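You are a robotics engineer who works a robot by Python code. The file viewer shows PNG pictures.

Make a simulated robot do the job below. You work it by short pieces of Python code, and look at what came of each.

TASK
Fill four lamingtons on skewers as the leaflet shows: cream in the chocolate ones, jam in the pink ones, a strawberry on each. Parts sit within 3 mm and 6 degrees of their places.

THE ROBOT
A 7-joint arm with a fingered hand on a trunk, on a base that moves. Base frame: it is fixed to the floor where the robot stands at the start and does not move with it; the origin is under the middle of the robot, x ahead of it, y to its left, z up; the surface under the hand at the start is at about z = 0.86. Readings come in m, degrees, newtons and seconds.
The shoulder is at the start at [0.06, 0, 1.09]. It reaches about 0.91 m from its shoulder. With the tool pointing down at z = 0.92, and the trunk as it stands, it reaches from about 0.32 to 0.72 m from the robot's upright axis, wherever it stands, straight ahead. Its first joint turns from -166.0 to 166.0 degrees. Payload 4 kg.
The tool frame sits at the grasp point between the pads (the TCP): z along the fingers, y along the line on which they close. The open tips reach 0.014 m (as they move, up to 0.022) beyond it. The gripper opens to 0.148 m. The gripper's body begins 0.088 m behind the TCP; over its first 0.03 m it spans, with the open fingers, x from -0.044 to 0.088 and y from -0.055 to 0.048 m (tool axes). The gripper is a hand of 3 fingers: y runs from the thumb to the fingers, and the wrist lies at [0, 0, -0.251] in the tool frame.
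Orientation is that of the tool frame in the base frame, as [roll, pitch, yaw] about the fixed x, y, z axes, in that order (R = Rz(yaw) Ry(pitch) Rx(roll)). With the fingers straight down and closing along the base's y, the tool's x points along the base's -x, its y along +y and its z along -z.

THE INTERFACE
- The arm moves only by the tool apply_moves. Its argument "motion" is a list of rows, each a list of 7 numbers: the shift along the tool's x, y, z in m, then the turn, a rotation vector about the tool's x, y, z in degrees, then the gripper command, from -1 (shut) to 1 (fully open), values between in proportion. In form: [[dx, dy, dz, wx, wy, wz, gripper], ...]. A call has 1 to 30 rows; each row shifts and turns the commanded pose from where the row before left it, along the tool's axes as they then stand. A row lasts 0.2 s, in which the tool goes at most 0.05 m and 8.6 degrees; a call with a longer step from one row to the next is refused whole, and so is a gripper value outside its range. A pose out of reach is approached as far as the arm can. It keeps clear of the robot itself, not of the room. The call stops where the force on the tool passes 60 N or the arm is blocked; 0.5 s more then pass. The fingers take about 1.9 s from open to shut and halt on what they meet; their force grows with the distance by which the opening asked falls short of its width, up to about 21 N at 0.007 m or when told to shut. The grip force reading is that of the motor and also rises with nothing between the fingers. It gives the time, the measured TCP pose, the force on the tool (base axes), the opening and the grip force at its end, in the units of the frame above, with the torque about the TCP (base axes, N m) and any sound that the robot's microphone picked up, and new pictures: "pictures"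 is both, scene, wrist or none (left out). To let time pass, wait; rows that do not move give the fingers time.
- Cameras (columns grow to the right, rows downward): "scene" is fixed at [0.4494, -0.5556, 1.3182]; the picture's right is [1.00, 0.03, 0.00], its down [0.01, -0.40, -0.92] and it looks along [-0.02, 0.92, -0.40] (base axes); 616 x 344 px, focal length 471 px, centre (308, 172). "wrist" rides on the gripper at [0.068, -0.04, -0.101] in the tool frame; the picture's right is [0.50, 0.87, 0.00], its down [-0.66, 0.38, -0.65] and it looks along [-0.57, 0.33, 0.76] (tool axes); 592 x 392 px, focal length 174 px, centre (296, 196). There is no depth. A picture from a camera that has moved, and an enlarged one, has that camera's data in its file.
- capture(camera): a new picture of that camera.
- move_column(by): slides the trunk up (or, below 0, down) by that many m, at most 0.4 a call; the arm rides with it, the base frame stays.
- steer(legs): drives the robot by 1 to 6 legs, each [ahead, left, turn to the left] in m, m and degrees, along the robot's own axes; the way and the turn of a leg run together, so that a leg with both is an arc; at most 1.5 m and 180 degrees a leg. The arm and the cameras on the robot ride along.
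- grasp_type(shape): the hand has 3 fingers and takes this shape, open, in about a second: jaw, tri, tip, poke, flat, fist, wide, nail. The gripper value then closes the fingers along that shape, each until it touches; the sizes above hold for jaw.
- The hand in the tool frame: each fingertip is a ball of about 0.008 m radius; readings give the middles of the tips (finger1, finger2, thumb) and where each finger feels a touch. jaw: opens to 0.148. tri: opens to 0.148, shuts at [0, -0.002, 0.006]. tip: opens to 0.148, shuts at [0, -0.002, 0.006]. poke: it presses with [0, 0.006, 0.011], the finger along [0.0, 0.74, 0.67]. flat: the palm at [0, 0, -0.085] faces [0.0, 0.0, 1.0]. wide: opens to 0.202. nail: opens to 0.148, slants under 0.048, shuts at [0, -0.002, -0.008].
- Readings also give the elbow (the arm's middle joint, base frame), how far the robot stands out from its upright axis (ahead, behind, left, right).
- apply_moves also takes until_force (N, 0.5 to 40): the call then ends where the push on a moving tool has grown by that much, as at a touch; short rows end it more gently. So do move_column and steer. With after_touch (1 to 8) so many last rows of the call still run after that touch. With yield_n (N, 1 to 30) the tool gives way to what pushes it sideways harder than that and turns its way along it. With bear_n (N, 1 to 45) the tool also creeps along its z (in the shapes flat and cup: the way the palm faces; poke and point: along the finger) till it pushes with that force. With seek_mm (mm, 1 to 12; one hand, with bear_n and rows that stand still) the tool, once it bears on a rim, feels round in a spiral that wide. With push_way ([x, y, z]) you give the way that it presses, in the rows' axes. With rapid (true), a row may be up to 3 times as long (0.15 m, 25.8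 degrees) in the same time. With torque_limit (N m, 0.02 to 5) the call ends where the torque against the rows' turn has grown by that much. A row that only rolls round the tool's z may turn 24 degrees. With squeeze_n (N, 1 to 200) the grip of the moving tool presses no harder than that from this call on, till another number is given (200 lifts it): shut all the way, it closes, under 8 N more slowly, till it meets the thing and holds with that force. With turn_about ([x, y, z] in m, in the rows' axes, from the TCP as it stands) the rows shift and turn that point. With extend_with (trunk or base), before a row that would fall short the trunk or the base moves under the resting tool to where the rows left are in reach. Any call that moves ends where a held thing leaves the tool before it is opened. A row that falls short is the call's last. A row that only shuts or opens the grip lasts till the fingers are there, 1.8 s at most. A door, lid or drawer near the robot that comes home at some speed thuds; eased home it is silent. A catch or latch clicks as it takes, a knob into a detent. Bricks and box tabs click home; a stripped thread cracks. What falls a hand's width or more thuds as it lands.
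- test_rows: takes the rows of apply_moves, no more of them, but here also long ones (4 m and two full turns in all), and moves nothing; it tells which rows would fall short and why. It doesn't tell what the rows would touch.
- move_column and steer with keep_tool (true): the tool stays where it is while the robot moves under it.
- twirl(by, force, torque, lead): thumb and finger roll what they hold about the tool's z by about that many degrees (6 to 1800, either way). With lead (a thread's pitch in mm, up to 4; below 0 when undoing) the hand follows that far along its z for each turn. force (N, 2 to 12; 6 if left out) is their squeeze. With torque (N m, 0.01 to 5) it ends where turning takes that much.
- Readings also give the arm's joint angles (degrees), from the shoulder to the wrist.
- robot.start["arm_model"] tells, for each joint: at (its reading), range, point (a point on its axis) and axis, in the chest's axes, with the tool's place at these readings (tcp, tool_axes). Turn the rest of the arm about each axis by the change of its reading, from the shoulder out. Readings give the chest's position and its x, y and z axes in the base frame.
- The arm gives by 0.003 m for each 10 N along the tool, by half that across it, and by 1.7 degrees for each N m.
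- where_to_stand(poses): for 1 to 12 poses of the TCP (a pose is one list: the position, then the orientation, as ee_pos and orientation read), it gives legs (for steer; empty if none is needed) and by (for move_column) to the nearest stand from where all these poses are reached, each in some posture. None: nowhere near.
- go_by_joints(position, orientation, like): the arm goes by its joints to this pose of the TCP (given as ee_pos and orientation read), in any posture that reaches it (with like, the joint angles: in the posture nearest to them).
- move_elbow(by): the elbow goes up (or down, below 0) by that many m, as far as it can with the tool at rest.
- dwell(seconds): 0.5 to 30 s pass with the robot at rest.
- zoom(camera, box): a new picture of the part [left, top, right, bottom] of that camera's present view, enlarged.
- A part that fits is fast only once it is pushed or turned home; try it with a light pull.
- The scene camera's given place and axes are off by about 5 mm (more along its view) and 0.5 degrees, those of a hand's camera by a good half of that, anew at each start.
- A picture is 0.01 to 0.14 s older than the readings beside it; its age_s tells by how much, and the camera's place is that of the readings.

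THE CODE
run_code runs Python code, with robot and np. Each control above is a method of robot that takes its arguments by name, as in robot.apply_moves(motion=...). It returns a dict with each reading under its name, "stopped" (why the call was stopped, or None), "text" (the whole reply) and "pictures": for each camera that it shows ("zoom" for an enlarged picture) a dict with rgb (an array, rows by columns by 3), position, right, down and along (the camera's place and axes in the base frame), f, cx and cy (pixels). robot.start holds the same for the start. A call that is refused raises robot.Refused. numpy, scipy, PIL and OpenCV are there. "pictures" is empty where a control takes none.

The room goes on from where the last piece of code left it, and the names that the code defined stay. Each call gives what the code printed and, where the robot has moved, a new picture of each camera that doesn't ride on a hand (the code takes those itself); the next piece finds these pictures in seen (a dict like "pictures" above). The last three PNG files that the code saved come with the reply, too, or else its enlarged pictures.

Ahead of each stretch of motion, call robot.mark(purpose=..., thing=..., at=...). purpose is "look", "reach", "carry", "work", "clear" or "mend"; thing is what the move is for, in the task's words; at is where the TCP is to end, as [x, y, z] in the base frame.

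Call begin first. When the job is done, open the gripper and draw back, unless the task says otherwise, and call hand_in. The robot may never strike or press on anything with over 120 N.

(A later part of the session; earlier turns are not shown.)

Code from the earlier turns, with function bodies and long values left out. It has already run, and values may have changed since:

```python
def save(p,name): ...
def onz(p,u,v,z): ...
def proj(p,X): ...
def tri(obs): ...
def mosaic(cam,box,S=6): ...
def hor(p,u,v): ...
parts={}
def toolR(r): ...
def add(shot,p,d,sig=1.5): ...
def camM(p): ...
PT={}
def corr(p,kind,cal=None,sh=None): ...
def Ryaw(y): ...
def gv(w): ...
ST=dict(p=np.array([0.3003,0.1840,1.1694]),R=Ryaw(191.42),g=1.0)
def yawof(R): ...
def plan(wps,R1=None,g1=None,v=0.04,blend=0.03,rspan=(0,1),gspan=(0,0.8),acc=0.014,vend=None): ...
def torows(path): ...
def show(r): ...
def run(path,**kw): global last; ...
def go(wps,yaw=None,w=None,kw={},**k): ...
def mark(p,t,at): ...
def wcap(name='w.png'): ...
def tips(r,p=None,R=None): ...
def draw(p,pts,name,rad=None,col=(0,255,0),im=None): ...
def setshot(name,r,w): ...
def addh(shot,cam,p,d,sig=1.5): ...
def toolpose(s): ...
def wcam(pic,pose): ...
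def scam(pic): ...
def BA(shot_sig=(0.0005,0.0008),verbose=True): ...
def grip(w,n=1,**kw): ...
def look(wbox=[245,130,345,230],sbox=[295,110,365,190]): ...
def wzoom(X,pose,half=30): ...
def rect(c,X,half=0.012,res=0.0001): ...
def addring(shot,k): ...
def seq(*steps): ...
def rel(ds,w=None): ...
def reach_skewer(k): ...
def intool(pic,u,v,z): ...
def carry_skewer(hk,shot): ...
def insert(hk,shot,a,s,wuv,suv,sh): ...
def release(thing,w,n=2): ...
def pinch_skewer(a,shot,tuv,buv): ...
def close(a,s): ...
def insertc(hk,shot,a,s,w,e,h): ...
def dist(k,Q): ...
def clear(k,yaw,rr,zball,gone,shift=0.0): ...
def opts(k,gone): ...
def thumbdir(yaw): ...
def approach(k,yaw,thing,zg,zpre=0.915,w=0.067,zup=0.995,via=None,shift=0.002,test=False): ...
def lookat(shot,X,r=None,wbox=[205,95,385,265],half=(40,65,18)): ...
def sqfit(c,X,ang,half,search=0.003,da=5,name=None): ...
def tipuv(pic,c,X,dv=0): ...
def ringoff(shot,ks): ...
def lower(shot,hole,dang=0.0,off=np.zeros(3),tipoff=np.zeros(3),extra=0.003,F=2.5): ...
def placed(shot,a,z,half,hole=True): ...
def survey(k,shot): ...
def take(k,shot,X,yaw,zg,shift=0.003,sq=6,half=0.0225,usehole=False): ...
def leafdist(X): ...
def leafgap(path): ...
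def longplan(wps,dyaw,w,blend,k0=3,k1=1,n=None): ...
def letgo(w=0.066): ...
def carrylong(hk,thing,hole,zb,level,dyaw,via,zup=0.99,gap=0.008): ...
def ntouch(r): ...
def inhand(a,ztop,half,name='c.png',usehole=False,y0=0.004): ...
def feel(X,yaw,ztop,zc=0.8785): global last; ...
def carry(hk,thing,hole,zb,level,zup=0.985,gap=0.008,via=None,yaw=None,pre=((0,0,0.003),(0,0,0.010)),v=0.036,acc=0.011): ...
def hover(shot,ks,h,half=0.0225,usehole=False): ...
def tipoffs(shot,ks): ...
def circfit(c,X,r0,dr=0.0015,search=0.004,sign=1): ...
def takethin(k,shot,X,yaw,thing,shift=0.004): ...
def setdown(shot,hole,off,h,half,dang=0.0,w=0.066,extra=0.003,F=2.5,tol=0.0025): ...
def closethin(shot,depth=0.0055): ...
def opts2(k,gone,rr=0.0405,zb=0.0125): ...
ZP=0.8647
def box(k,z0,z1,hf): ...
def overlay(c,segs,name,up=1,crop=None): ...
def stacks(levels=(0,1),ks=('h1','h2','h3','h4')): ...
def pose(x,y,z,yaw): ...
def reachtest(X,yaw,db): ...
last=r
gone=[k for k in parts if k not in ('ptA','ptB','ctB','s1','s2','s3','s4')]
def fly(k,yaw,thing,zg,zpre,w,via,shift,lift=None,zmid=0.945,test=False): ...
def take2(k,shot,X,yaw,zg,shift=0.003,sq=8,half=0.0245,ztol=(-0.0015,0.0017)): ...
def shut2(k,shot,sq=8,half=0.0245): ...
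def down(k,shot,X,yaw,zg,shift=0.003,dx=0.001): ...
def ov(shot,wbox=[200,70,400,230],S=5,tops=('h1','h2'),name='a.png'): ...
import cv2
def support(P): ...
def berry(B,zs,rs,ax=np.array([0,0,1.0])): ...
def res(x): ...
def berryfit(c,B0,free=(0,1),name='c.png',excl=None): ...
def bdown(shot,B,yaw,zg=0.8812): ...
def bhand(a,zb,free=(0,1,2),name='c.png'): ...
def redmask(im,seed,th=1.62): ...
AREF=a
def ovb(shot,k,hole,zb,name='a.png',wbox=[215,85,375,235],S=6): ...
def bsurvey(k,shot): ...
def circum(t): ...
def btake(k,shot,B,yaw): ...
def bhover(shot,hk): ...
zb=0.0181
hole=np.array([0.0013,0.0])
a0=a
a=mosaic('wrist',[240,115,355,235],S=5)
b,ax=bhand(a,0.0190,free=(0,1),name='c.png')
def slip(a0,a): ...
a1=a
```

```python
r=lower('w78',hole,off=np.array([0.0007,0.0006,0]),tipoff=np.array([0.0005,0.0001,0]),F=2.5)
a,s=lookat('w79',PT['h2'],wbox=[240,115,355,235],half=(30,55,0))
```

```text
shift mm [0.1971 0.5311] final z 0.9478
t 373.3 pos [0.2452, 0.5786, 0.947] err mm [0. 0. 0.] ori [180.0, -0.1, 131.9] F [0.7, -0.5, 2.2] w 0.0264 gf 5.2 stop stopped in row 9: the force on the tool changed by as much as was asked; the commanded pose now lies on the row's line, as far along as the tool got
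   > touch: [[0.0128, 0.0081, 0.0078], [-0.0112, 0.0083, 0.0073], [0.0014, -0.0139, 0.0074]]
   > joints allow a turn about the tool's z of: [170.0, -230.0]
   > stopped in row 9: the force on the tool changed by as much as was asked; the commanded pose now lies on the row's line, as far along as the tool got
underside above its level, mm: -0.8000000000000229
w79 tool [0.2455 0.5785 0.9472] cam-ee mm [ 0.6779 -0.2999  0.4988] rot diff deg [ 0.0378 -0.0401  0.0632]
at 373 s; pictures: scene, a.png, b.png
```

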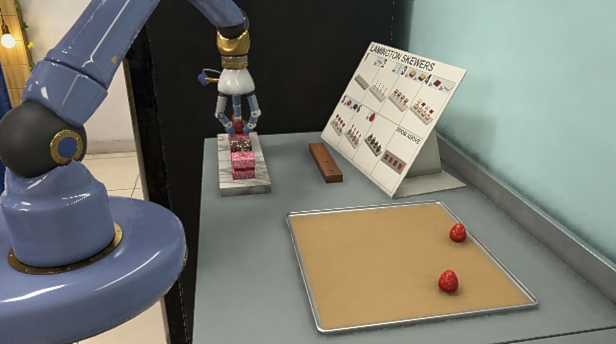

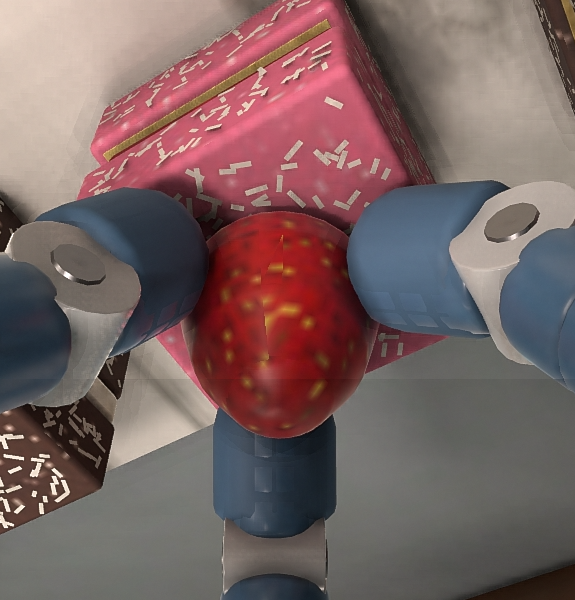

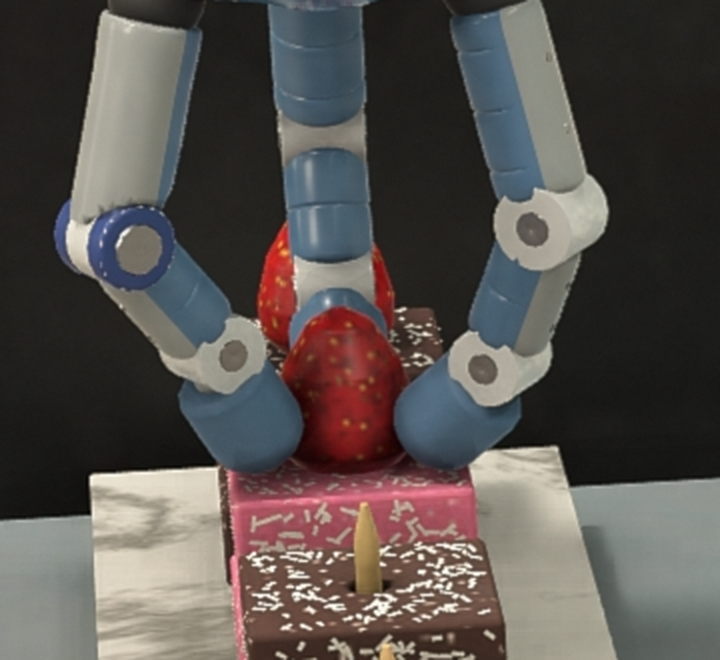

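```python
def brelease(shot,hk):
    mark('clear','strawberry',ST['p']+[0,0,0.05]);ST['p']=toolpose(shot)[0].copy()
    r=run(rel([[0,0,0.0012]]*3,w=0.045));assert ntouch(r)==0
    a,s=lookat(shot+'r',PT[hk],wbox=[230,105,365,235],half=(30,55,0));save(a,'d.png');ST['p']=(ST['p']+toolpose(shot+'r')[0])/2
brelease('w79','h2');gone.append('s1')
r=fly('s4',132,'strawberry',0.8812,0.918,0.044,np.array([0.42,0.34,0.995]),0.0,lift=1.003)
if r: B=bsurvey('s4','w80')
import shutil;shutil.copy('d.png','e.png')
```

```text
t 374.4 pos [0.2459, 0.578, 0.9482] err mm [ 0.4 -0.5 -0.2] ori [180.0, -0.1, 131.9] F [-0.1, 0.1, -0.8] w 0.0427 gf 0.1 stop None
   > mean force: [-0.26, -0.15, 0.16]
   > joints allow a turn about the tool's z of: [170.0, -230.0]
w79r tool [0.246  0.5782 0.9486] cam-ee mm [0.1463 0.3818 0.7797] rot diff deg [ 0.0685 -0.021  -0.006 ]
22 every row is in reach
fingertips at the last pose, as now bent (base frame): [[0.643, 0.068, 0.912], [0.676, 0.032, 0.912], [0.627, 0.022, 0.912]] leaflet gap 0.153
t 379.2 pos [0.6478, 0.041, 0.9162] err mm [ 0.6  0.3 -1.8] ori [-179.9, 0.1, 131.9] F [0.3, -0.5, -0.9] w 0.0451 gf 0.1 stop None
   > joints allow a turn about the tool's z of: [240.0, -150.0]
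[[0.026, 0.0148, 0.0063], [-0.0259, 0.0146, 0.0063], [0.0003, -0.031, 0.0058]] [14.7, 50.1, 2.8, 66.4, -2.4, 63.7, -42.5]
w80 tool [0.6482 0.0422 0.9169] cam-ee mm [0.8792 2.4473 1.3846] rot diff deg [ 0.0168 -0.0569 -0.0192]
berry base [0.6453 0.0417 0.8637] shift [-1.9  0.9] median res px 1.62
at 379 s; pictures: scene, b.png, c.png, e.png
```

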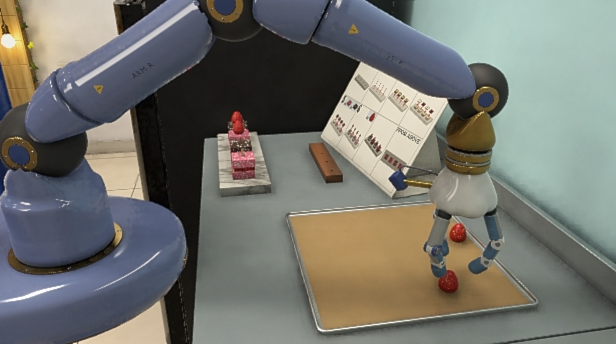

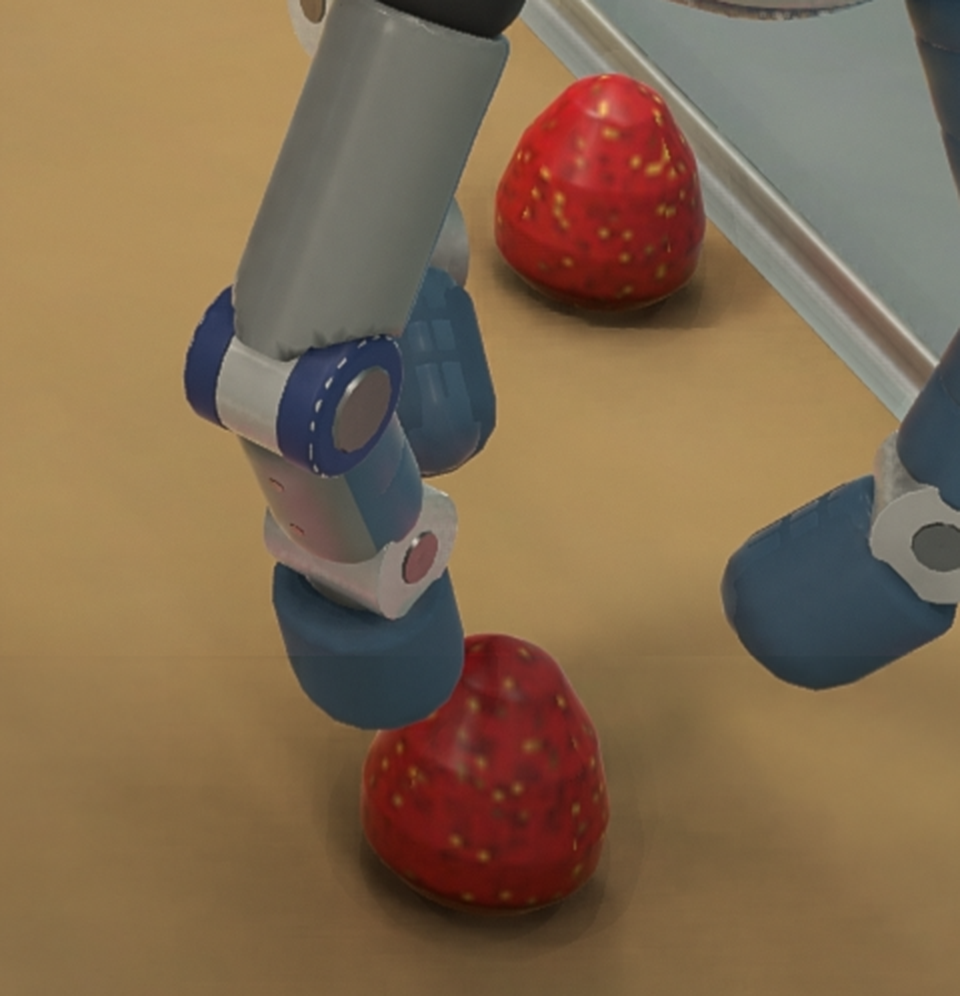

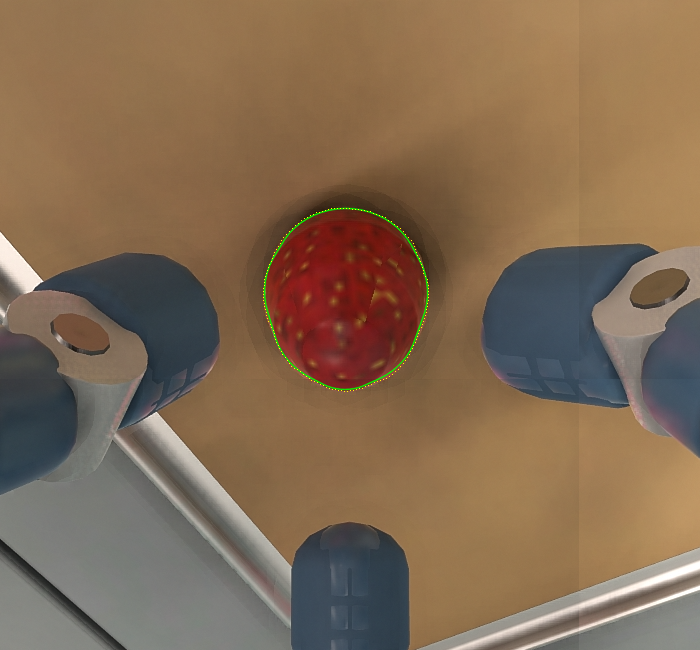

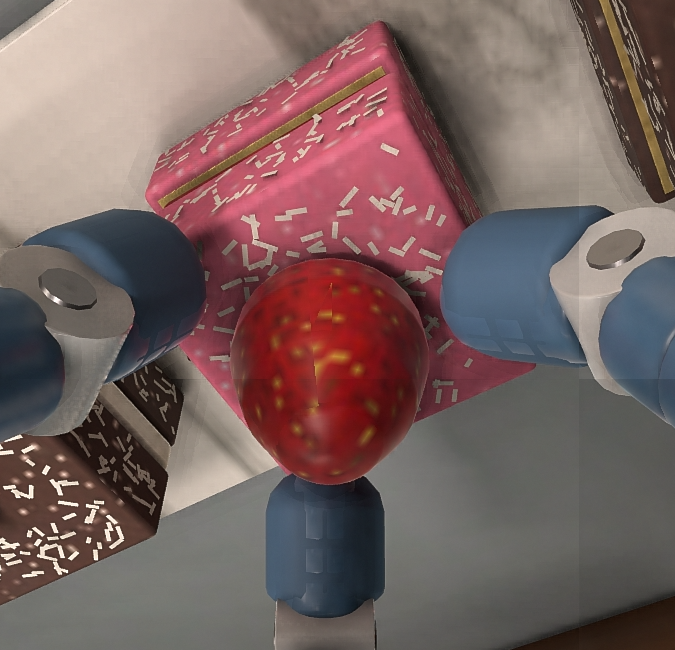

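```python
def btake(k,shot,B,yaw,zg=0.8808):
    b,ax=bdown(shot,B,yaw,zg);print(b,ST['p']);assert np.linalg.norm(b[:2]-[0.0008,0])<0.0028 and 0.8790<ST['p'][2]<0.8828
    r=grip(0.0,n=1,squeeze_n=5);assert ntouch(r)==3 and r['gripper_force']>3.3
    a=mosaic('wrist',[240,115,355,235],S=5);setshot(shot+'g',r,a);ST['p']=(ST['p']+toolpose(shot+'g')[0])/2;zb=ST['p'][2]-ZP
    b,ax=bhand(a,zb+0.0009,free=(0,1),name='d.png');c=circum(r['touch']);print('in hand: picture',b,'touch',c);assert np.linalg.norm(b[:2]-c)<0.0025
    return (b[:2]+c)/2+[0,0.0003],zb
hole,zb=btake('s4','w80',B,132);print(hole,zb)
r=carry('h3','strawberry',hole,zb,0.9297,zup=0.995,yaw=132,via=np.array([0.42,0.30,0.995]))
bhover('w81','h3')
```

```text
t 381.1 pos [0.6467, 0.0417, 0.8812] err mm [1.1 0.4 0.4] ori [-180.0, 0.0, 132.0] F [-0.1, -0.3, 0.2] w 0.0451 gf 0.2 stop None
   > joints allow a turn about the tool's z of: [240.0, -150.0]
w80l tool [0.6478 0.0422 0.8814] cam-ee mm [2.2318 0.9024 0.4612] rot diff deg [-0.1118 -0.0568 -0.0369]
berry base [-0.0009 -0.001  -0.0174] shift [-0.9 -1. ] median res px 1.49
[ 0.0009 -0.001   0.0174] [0.6467 0.0417 0.8811]
t 382.4 pos [0.6466, 0.0418, 0.8816] err mm [-0.1  0.1  0.5] ori [-180.0, 0.0, 132.0] F [0.6, 0.3, 0.2] w 0.0253 gf 4.2 stop None
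   > mean force: [0.05, -0.01, 0.29]
   > touch: [[0.0129, 0.0083, 0.0065], [-0.0108, 0.0068, 0.0051], [0.0021, -0.0152, 0.0071]]
   > joints allow a turn about the tool's z of: [240.0, -150.0]
w80g tool [0.6477 0.0422 0.8818] cam-ee mm [2.1441 0.8092 0.4687] rot diff deg [-0.1043 -0.0707 -0.0367]
berry base [-0.0023 -0.0013 -0.0177] shift [-2.3 -1.3] median res px 1.03
in hand: picture [ 0.0023 -0.0013  0.0177] touch [ 0.0016 -0.0007]
[ 0.0019 -0.0007] 0.01677483556120951
t 387.6 pos [0.2637, 0.4974, 0.9686] err mm [-0.2 -2.4 -1.4] ori [-180.0, 0.1, 132.0] F [0.3, 0.5, 1.4] w 0.027 gf 3.6 stop None
   > touch: [[0.0132, 0.0083, 0.0063], [-0.0109, 0.0073, 0.0061], [0.0022, -0.015, 0.0059]]
   > joints allow a turn about the tool's z of: [190.0, -240.0]
w81 tool [0.2635 0.4981 0.9688] cam-ee mm [-0.397   1.4923  0.4413] rot diff deg [-0.0529 -0.0155 -0.0844]
berry base [-0.0022 -0.001  -0.0177] shift [-2.2 -1. ] median res px 0.98
in hand [ 0.0022 -0.001   0.0177] touch [ 0.0015 -0.0004]
base off mm [-0.3798 -1.6446] z 0.9520417437029172
at 388 s; pictures: scene, d.png, b.png, a.png
```

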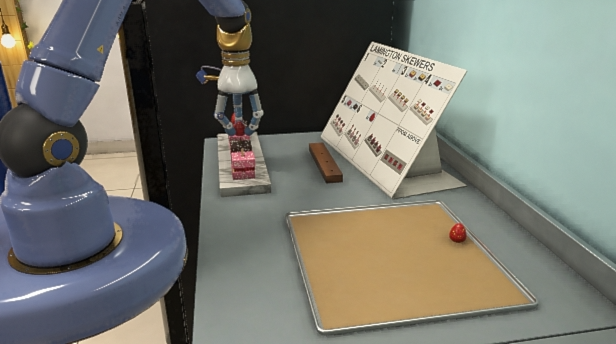

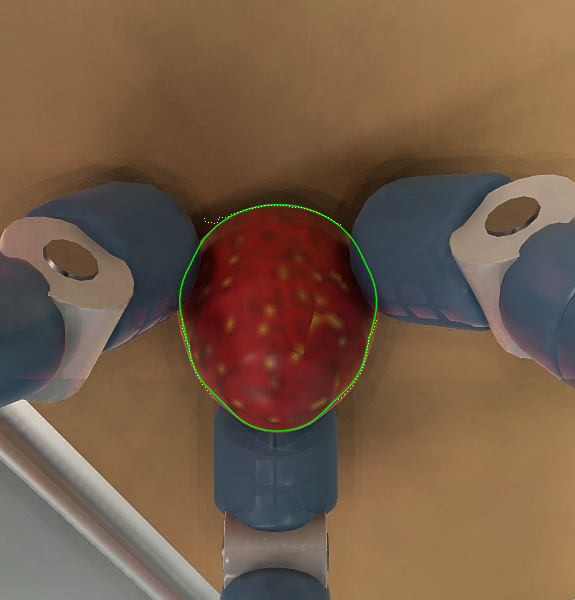

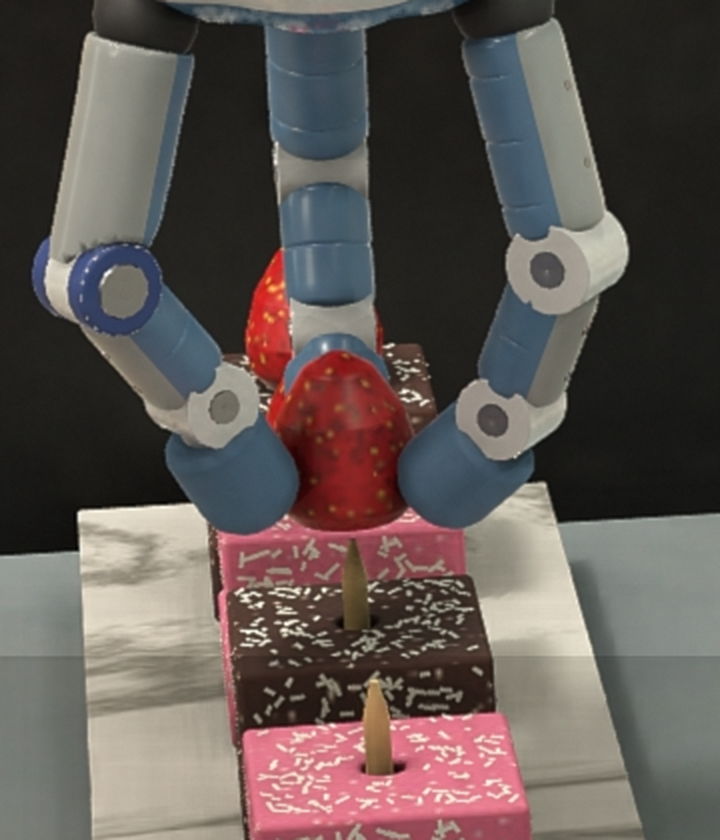

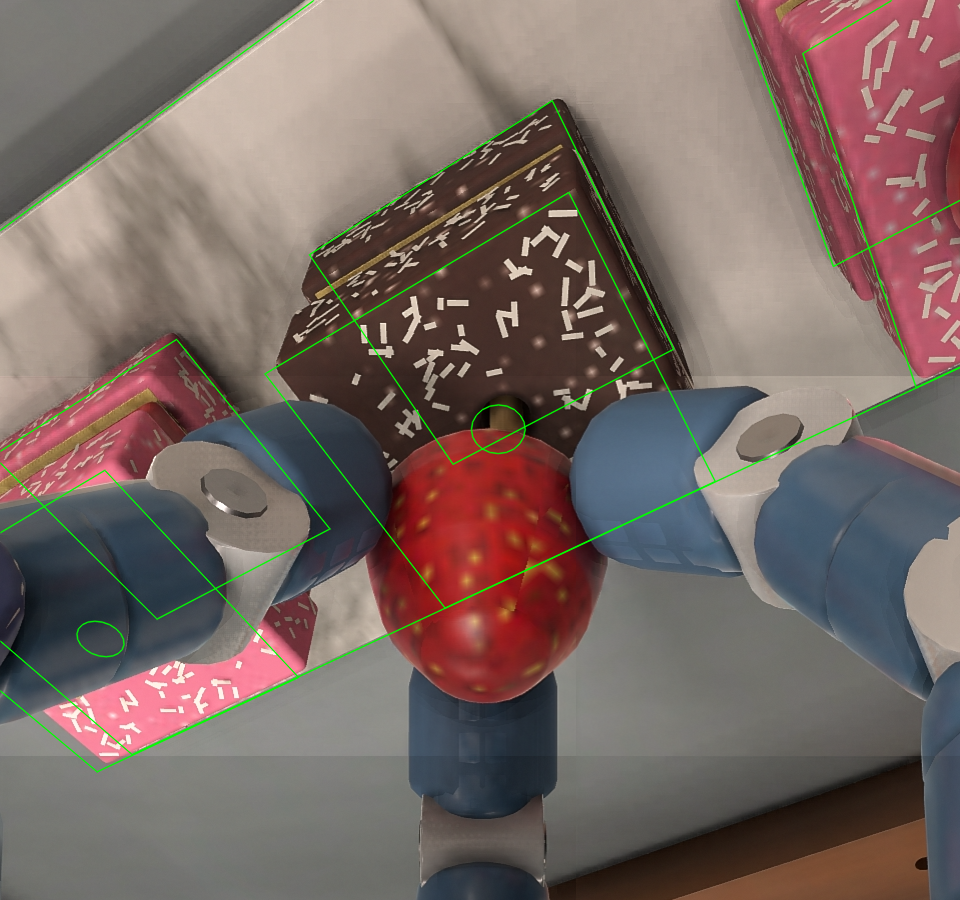

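```python
r=lower('w81',hole,off=np.array([-0.0001,0.0010,0]),tipoff=np.array([0.0,0.0004,0]),F=2.5)
a,s=lookat('w82',PT['h3'],wbox=[240,115,355,235],half=(30,55,0))
```

```text
shift mm [0.3016 2.6151] final z 0.9464748355612095
t 390.3 pos [0.2629, 0.5027, 0.9448] err mm [0. 0. 0.] ori [-180.0, 0.0, 132.0] F [-0.2, -0.1, 1.2] w 0.0273 gf 4.4 stop stopped in row 10: the force on the tool changed by as much as was asked; the commanded pose now lies on the row's line, as far along as the tool got
   > touch: [[0.0132, 0.0086, 0.0044], [-0.0104, 0.0079, 0.0055], [0.002, -0.015, 0.0042]]
   > joints allow a turn about the tool's z of: [190.0, -240.0]
   > stopped in row 10: the force on the tool changed by as much as was asked; the commanded pose now lies on the row's line, as far along as the tool got
underside above its level, mm: -1.674835561209509
w82 tool [0.2627 0.5029 0.9456] cam-ee mm [-0.4165  0.4195  1.6956] rot diff deg [-0.0799 -0.1196 -0.0538]
at 390 s; pictures: scene, a.png, b.png
```

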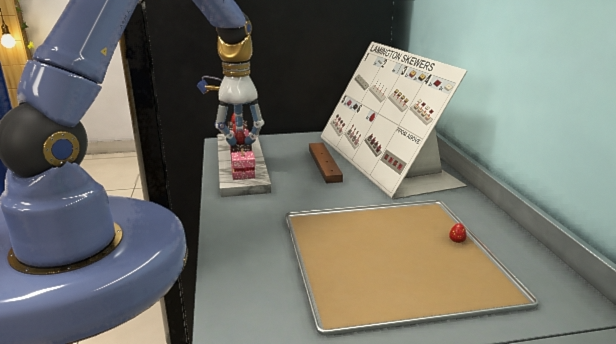

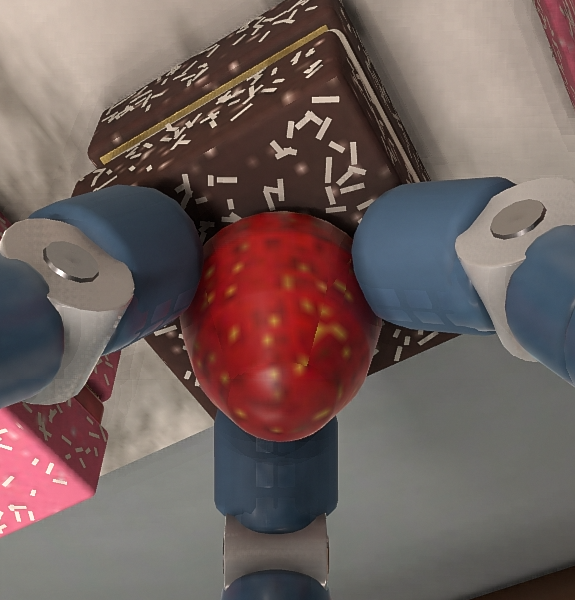

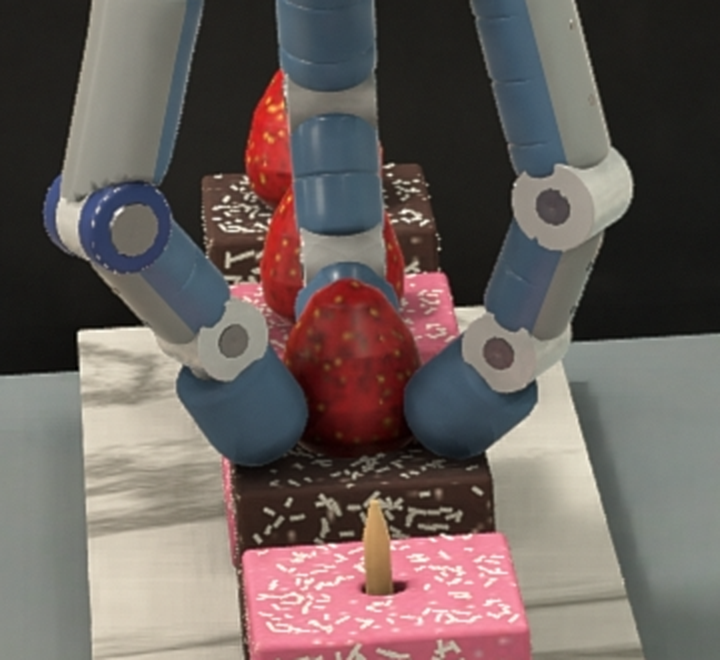

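```python
cw=ovb('w82','h3',None,None,wbox=[205,75,385,235],S=5)
B,ax=berryfit(cw,np.r_[PT['h3'][:2],0.9287],free=(0,1))
```

```text
berry base [0.2607 0.5038 0.9287] shift [-1.4  3.1] median res px 1.22
at 390 s; pictures: a.png, c.png
```

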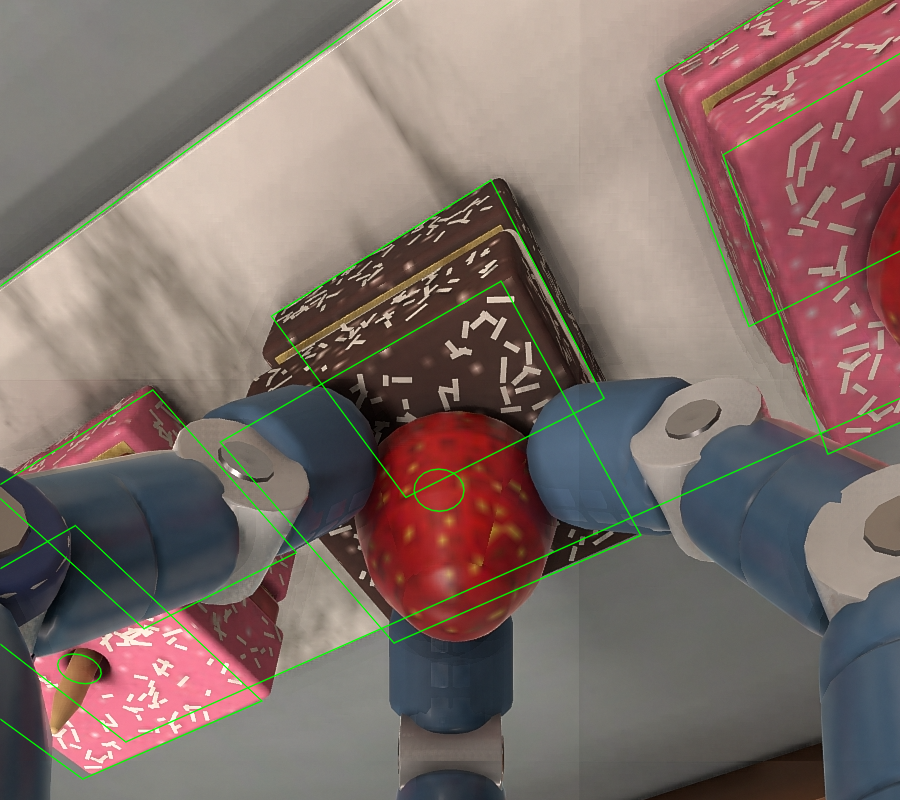

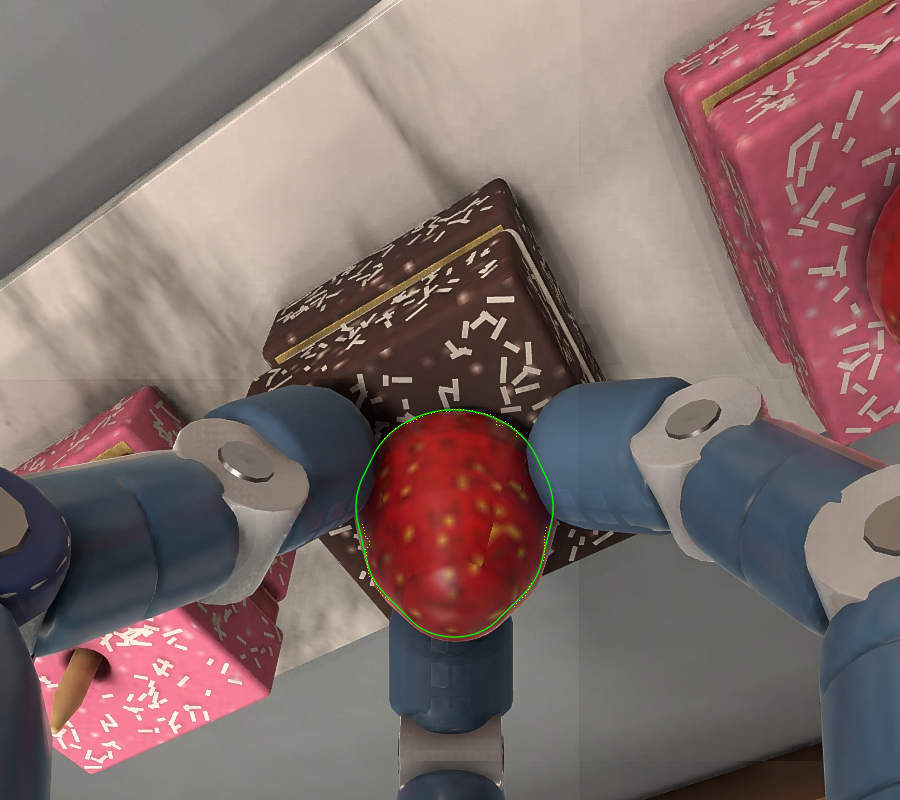

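```python
ST['p']=toolpose('w82')[0].copy();d=np.array([0.0007,-0.0016,0])
r=run(rel([[0,0,0.0012],d+[0,0,0.0014],d+[0,0,0.0012]]))
mark('clear','strawberry',ST['p']+[0,0,0.05])
r=run(rel([[0,0,0]],w=0.045));assert ntouch(r)==0
a,s=lookat('w83',PT['h3'],wbox=[230,105,365,235],half=(30,55,0))
cw=ovb('w83','h3',None,None,wbox=[205,75,385,235],S=5)
B,ax=berryfit(cw,np.r_[PT['h3'][:2],0.9287],free=(0,1))
```

```text
t 391.2 pos [0.2633, 0.4999, 0.947] err mm [-0.1 -1.4  0.2] ori [-180.0, 0.0, 132.0] F [0.2, -0.6, -0.8] w 0.0272 gf 3.9 stop None
   > touch: [[0.0138, 0.0079, 0.0057], [-0.011, 0.0075, 0.0062], [0.0017, -0.0147, 0.0059]]
   > joints allow a turn about the tool's z of: [190.0, -240.0]
t 392.4 pos [0.2634, 0.4999, 0.9469] err mm [ 0.  -1.4  0.1] ori [-180.0, 0.0, 132.0] F [0.2, -0.8, 0.2] w 0.0454 gf 0.0 stop None
   > mean force: [-0.07, -0.09, -0.31]
   > joints allow a turn about the tool's z of: [190.0, -240.0]
w83 tool [0.2634 0.5002 0.9471] cam-ee mm [-0.0215  0.5643  0.481 ] rot diff deg [-0.035  -0.112  -0.0459]
berry base [0.2616 0.5011 0.9287] shift [-0.5  0.3] median res px 1.82
at 392 s; pictures: scene, b.png, a.png, c.png
```

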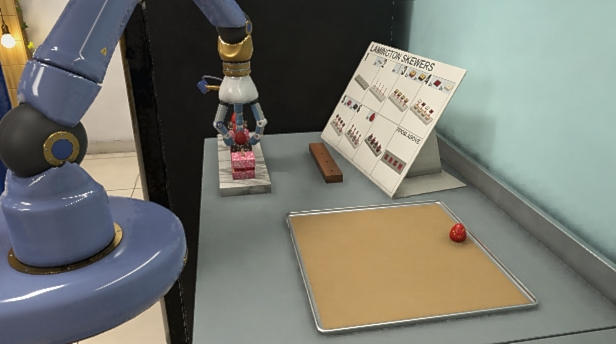

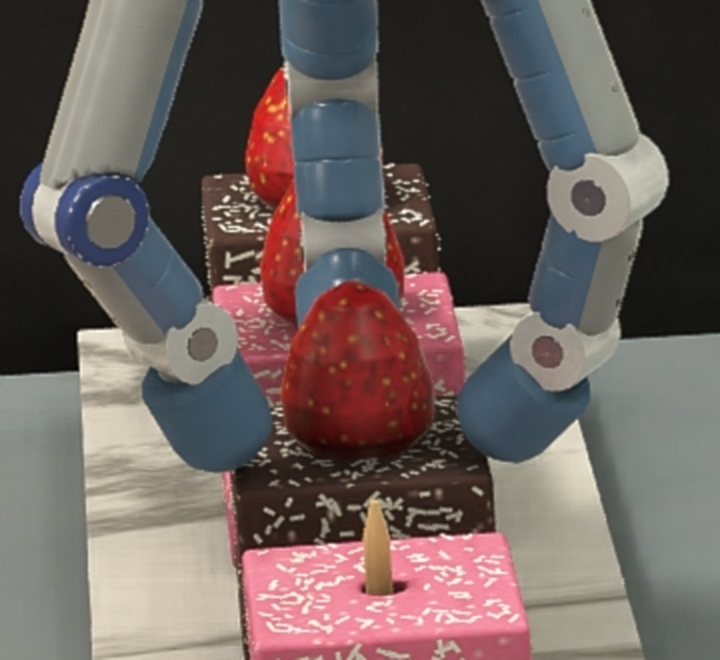

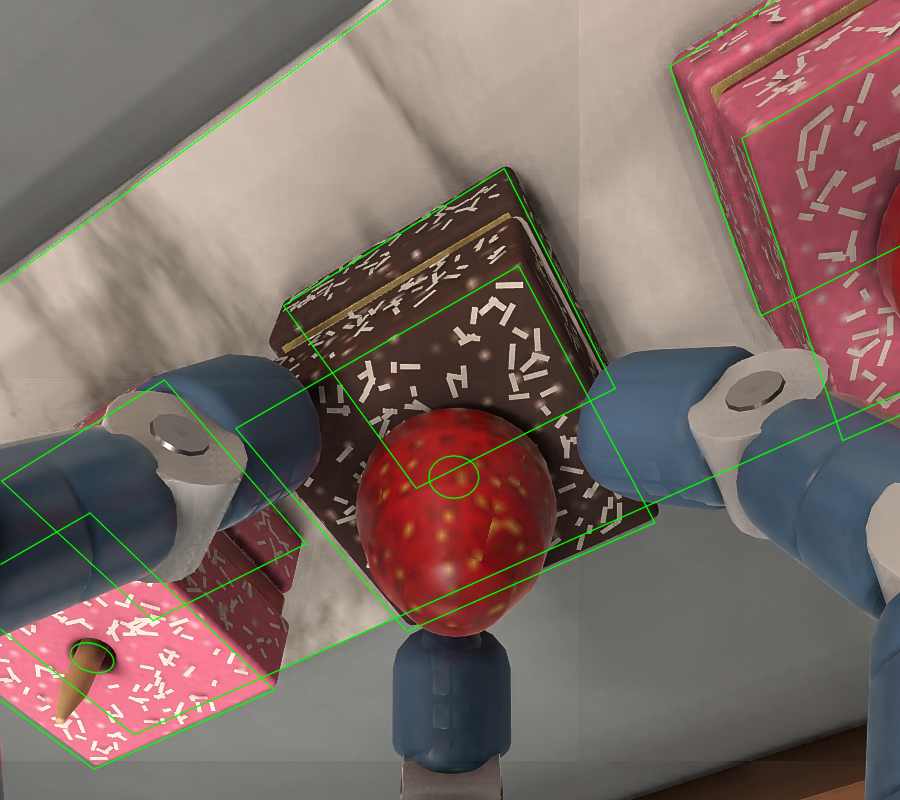

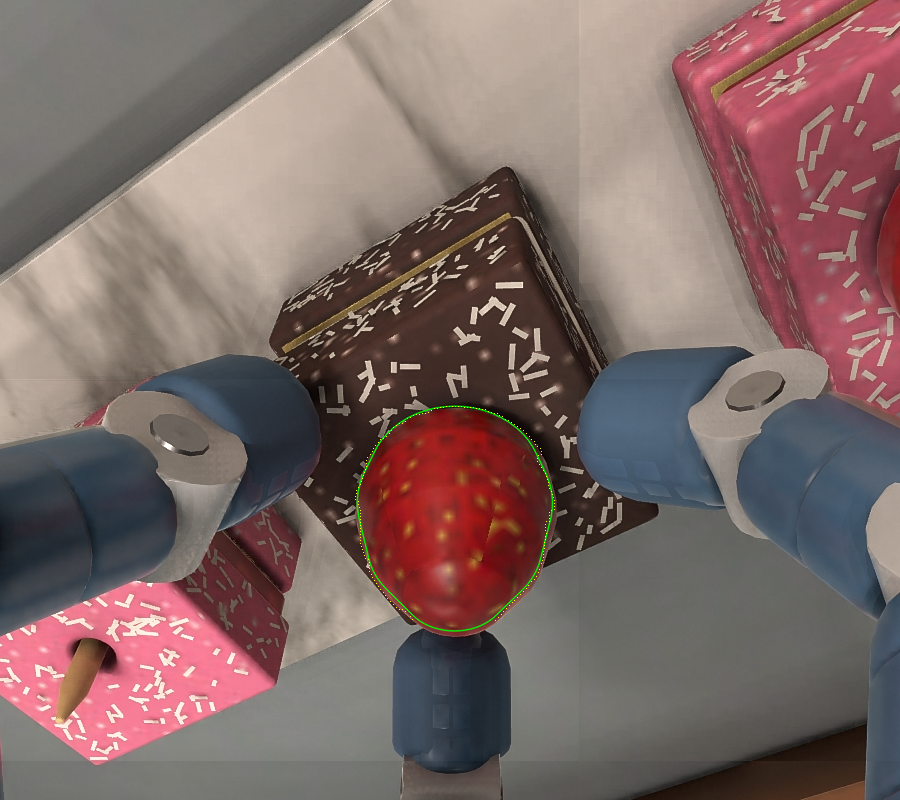

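```python
ST['p']=(ST['p']+toolpose('w83')[0])/2;gone.append('s4')
r=fly('s3',102,'strawberry',0.8808,0.918,0.044,np.array([0.46,0.30,0.99]),0.0,lift=1.003,zmid=0.94)
if r: B=bsurvey('s3','w84')
```

```text
19 every row is in reach
fingertips at the last pose, as now bent (base frame): [[0.71, 0.211, 0.911], [0.721, 0.16, 0.911], [0.671, 0.176, 0.911]] leaflet gap 0.071
t 396.6 pos [0.7025, 0.1823, 0.9163] err mm [ 2.9 -1.2 -1.7] ori [180.0, -0.3, 102.0] F [-0.8, -0.4, -0.4] w 0.0439 gf 0.1 stop None
   > joints allow a turn about the tool's z of: [180.0, -180.0]
[[0.0268, 0.0153, 0.0053], [-0.0256, 0.0147, 0.0057], [0.0006, -0.0309, 0.0057]] [0.8, 68.3, 0.6, 30.8, -0.4, 80.9, -1.2]
w84 tool [0.7022 0.1825 0.9167] cam-ee mm [-0.5045  0.4064  0.8842] rot diff deg [-0.2198 -0.0641 -0.0585]
berry base [0.6987 0.1842 0.8637] shift [-0.9  0.7] median res px 1.52
at 397 s; pictures: scene, a.png, b.png, c.png
```

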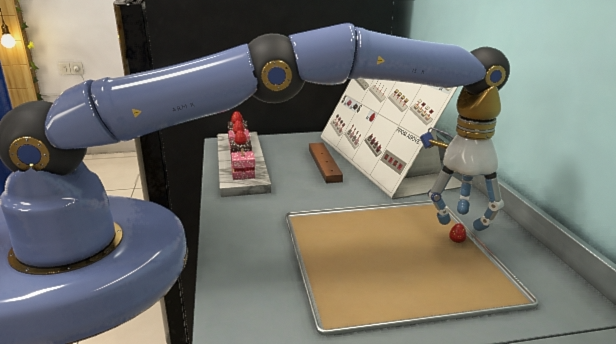

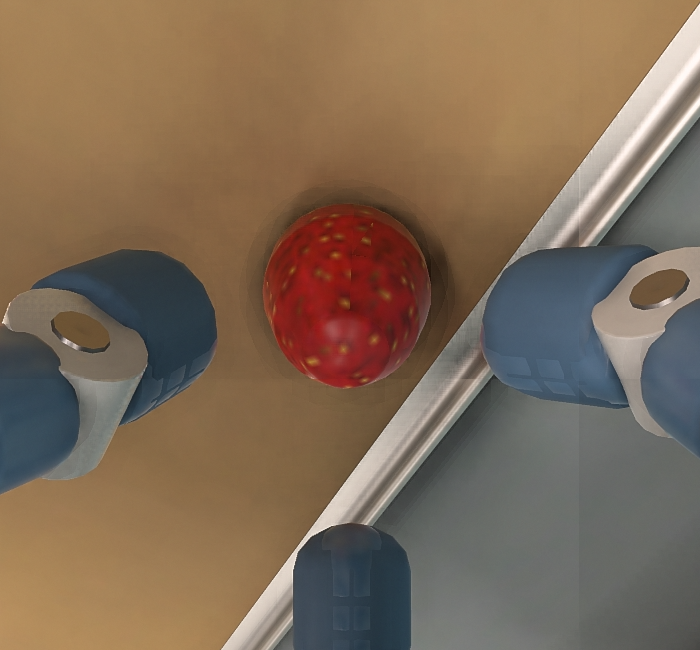

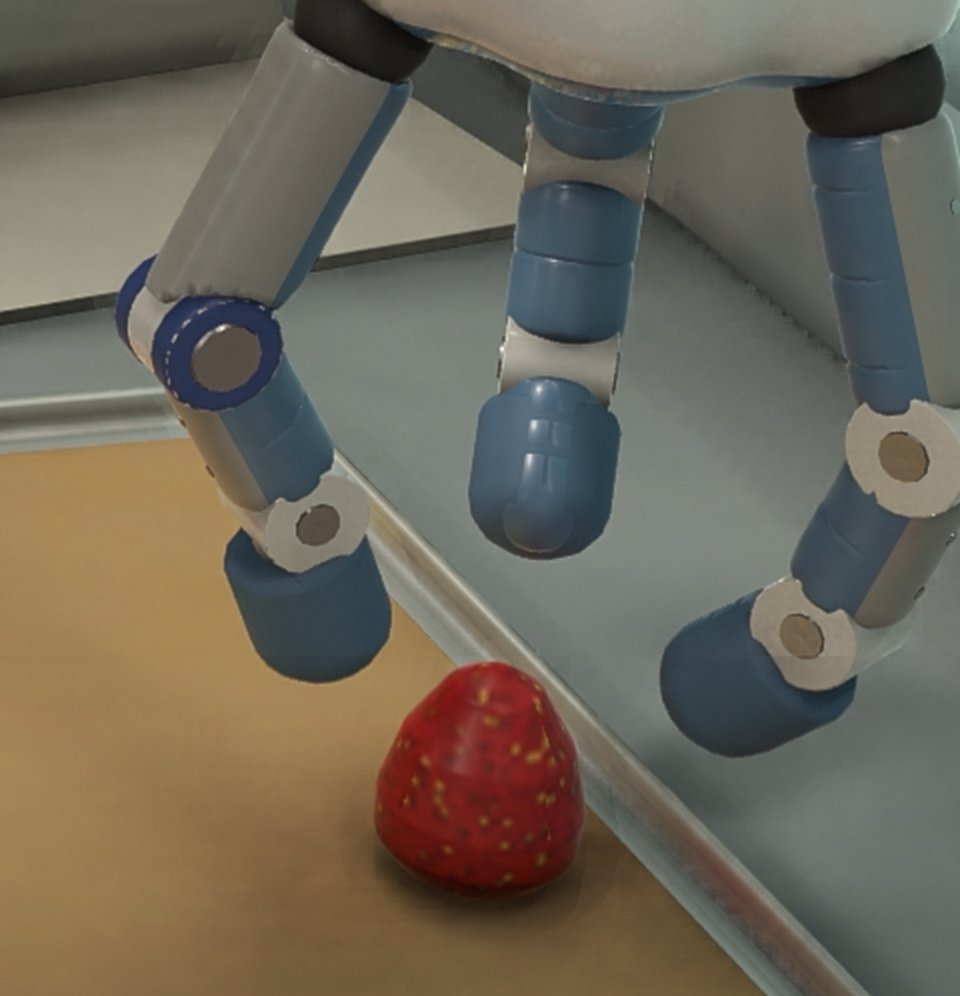

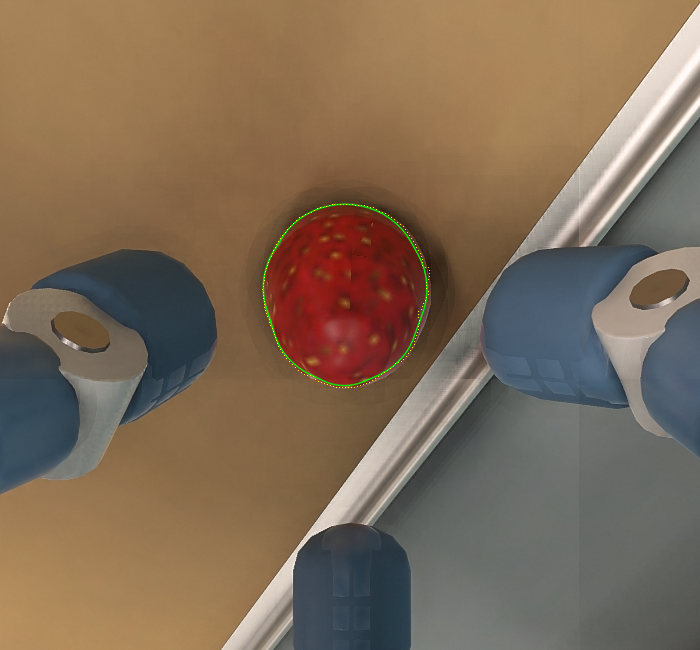

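```python
hole,zb=btake('s3','w84',B+[0.0004,0,0],102,zg=0.8812);print(hole,zb)
r=carry('h4','strawberry',hole,zb,0.9297,zup=0.992,yaw=132,via=np.array([0.44,0.29,0.99]))
bhover('w85','h4')
```

```text
t 398.5 pos [0.7007, 0.1844, 0.8797] err mm [ 1.5  0.7 -1.5] ori [180.0, -0.3, 102.0] F [-0.2, -0.7, -0.1] w 0.0439 gf 0.1 stop None
   > joints allow a turn about the tool's z of: [180.0, -180.0]
w84l tool [0.7003 0.1849 0.8797] cam-ee mm [-0.7881  0.9815  0.0594] rot diff deg [-0.2536 -0.1897 -0.0478]
berry base [-0.001  -0.0007 -0.0168] shift [-1.  -0.7] median res px 1.28
[ 0.001  -0.0007  0.0168] [0.6998 0.1843 0.8805]
t 399.9 pos [0.6994, 0.1832, 0.8807] err mm [-0.4 -1.1  0.2] ori [179.9, -0.3, 102.0] F [0.4, -0.1, 0.7] w 0.0235 gf 4.9 stop None
   > mean force: [-0.07, -0.03, 0.25]
   > touch: [[0.0149, 0.0074, 0.0053], [-0.0129, 0.0066, 0.0064], [-0.0005, -0.0128, 0.0062]]
   > joints allow a turn about the tool's z of: [180.0, -180.0]
w84g tool [0.6998 0.1834 0.8807] cam-ee mm [0.8052 0.3283 0.0234] rot diff deg [-0.1516 -0.0746 -0.0035]
berry base [-0.0013 -0.0002 -0.0168] shift [-1.3 -0.2] median res px 1.38
in hand: picture [ 0.0013 -0.0002  0.0168] touch [0.0011 0.0019]
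[0.0012 0.0012] 0.015888282835174516
t 404.6 pos [0.2788, 0.4201, 0.9684] err mm [-0.2 -0.7 -0.7] ori [-179.7, 0.1, 132.1] F [0.1, -0.4, -1.0] w 0.0255 gf 5.1 stop None
   > touch: [[0.0142, 0.0078, 0.0054], [-0.0126, 0.0063, 0.0052], [0.0, -0.0121, 0.0054]]
   > joints allow a turn about the tool's z of: [210.0, -240.0]
w85 tool [0.2787 0.4198 0.969 ] cam-ee mm [-0.2332 -0.5302  1.2966] rot diff deg [0.0449 0.0121 0.0911]
berry base [-0.0262 -0.0166 -0.0168] shift [-26.2 -16.6] median res px 24.59
in hand [ 0.0262 -0.0166  0.0168] touch [0.0011 0.0021]
base off mm [-0.3485 -1.0108] z 0.9531527224029193
at 405 s; pictures: scene, d.png, b.png, a.png
```

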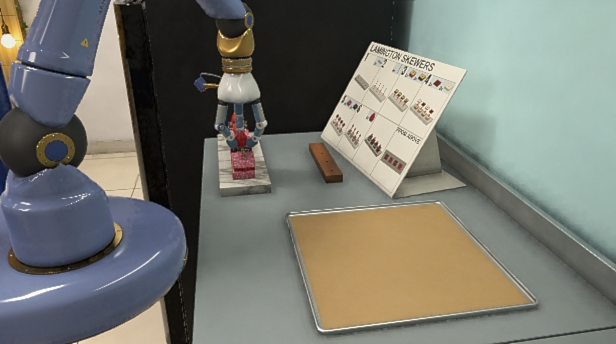

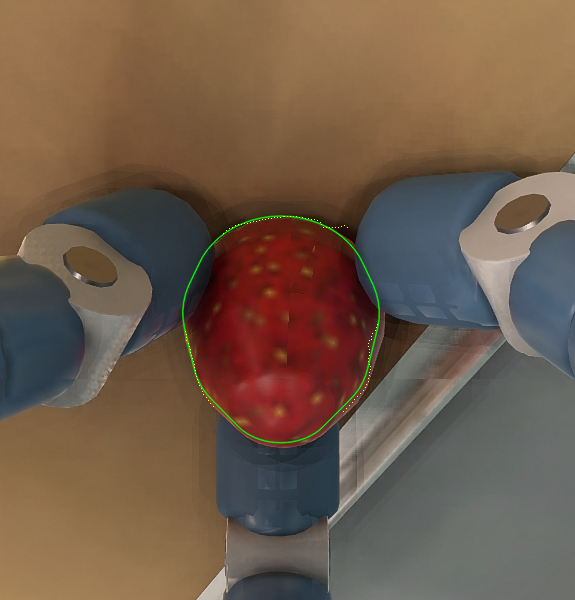

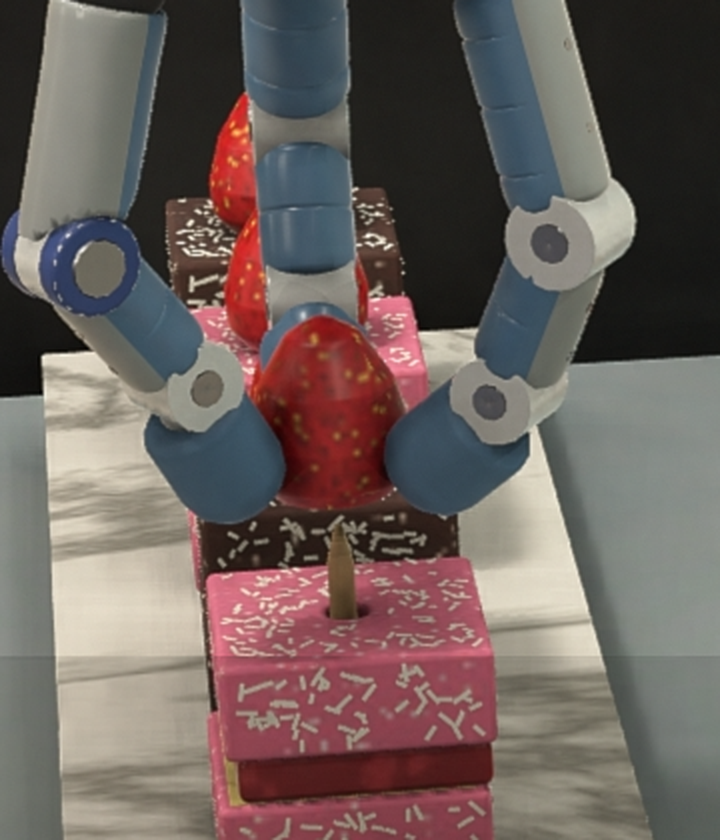

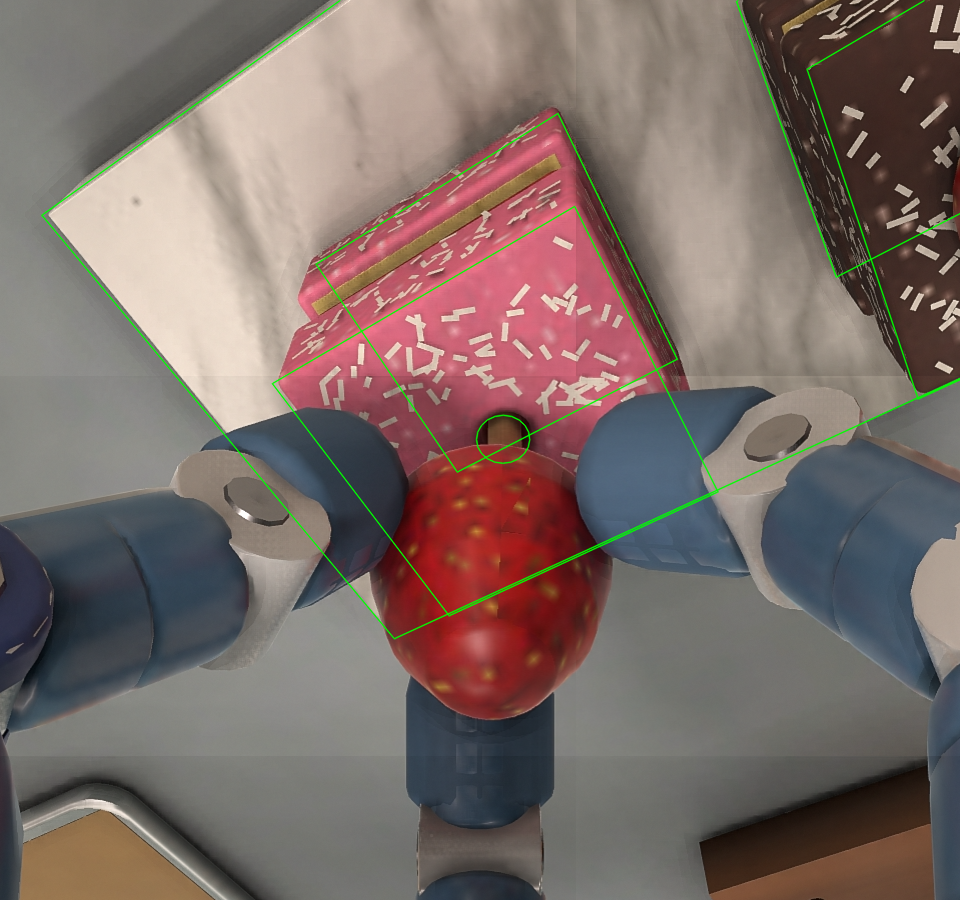

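```python
r=lower('w85',hole,off=np.array([0.0,0.0005,0]),tipoff=np.array([0.0,0.0004,0]),F=2.5)
a,s=lookat('w86',PT['h4'],wbox=[240,115,355,235],half=(30,55,5))
cw=ovb('w86','h4',None,None,wbox=[205,75,385,235],S=5)
p,R=toolpose('w86');print('base off',1000*(p+R@np.r_[hole,zb]-PT['h4'])[:2])
```

```text
shift mm [0.3037 1.4407] final z 0.9455882828351745
t 407.3 pos [0.2784, 0.4207, 0.9444] err mm [0. 0. 0.] ori [-179.7, 0.1, 132.1] F [-0.3, 1.3, 0.8] w 0.025 gf 5.1 stop stopped in row 10: the force on the tool changed by as much as was asked; the commanded pose now lies on the row's line, as far along as the tool got
   > touch: [[0.0158, 0.0068, 0.0054], [-0.013, 0.0064, 0.0063], [-0.0006, -0.0128, 0.005]]
   > joints allow a turn about the tool's z of: [210.0, -240.0]
   > stopped in row 10: the force on the tool changed by as much as was asked; the commanded pose now lies on the row's line, as far along as the tool got
underside above its level, mm: -1.18828283517447
w86 tool [0.2787 0.4213 0.9445] cam-ee mm [0.5881 1.2259 0.1974] rot diff deg [ 0.0764 -0.1522 -0.0184]
base off [-0.3135  0.4716]
at 407 s; pictures: scene, b.png, a.png
```

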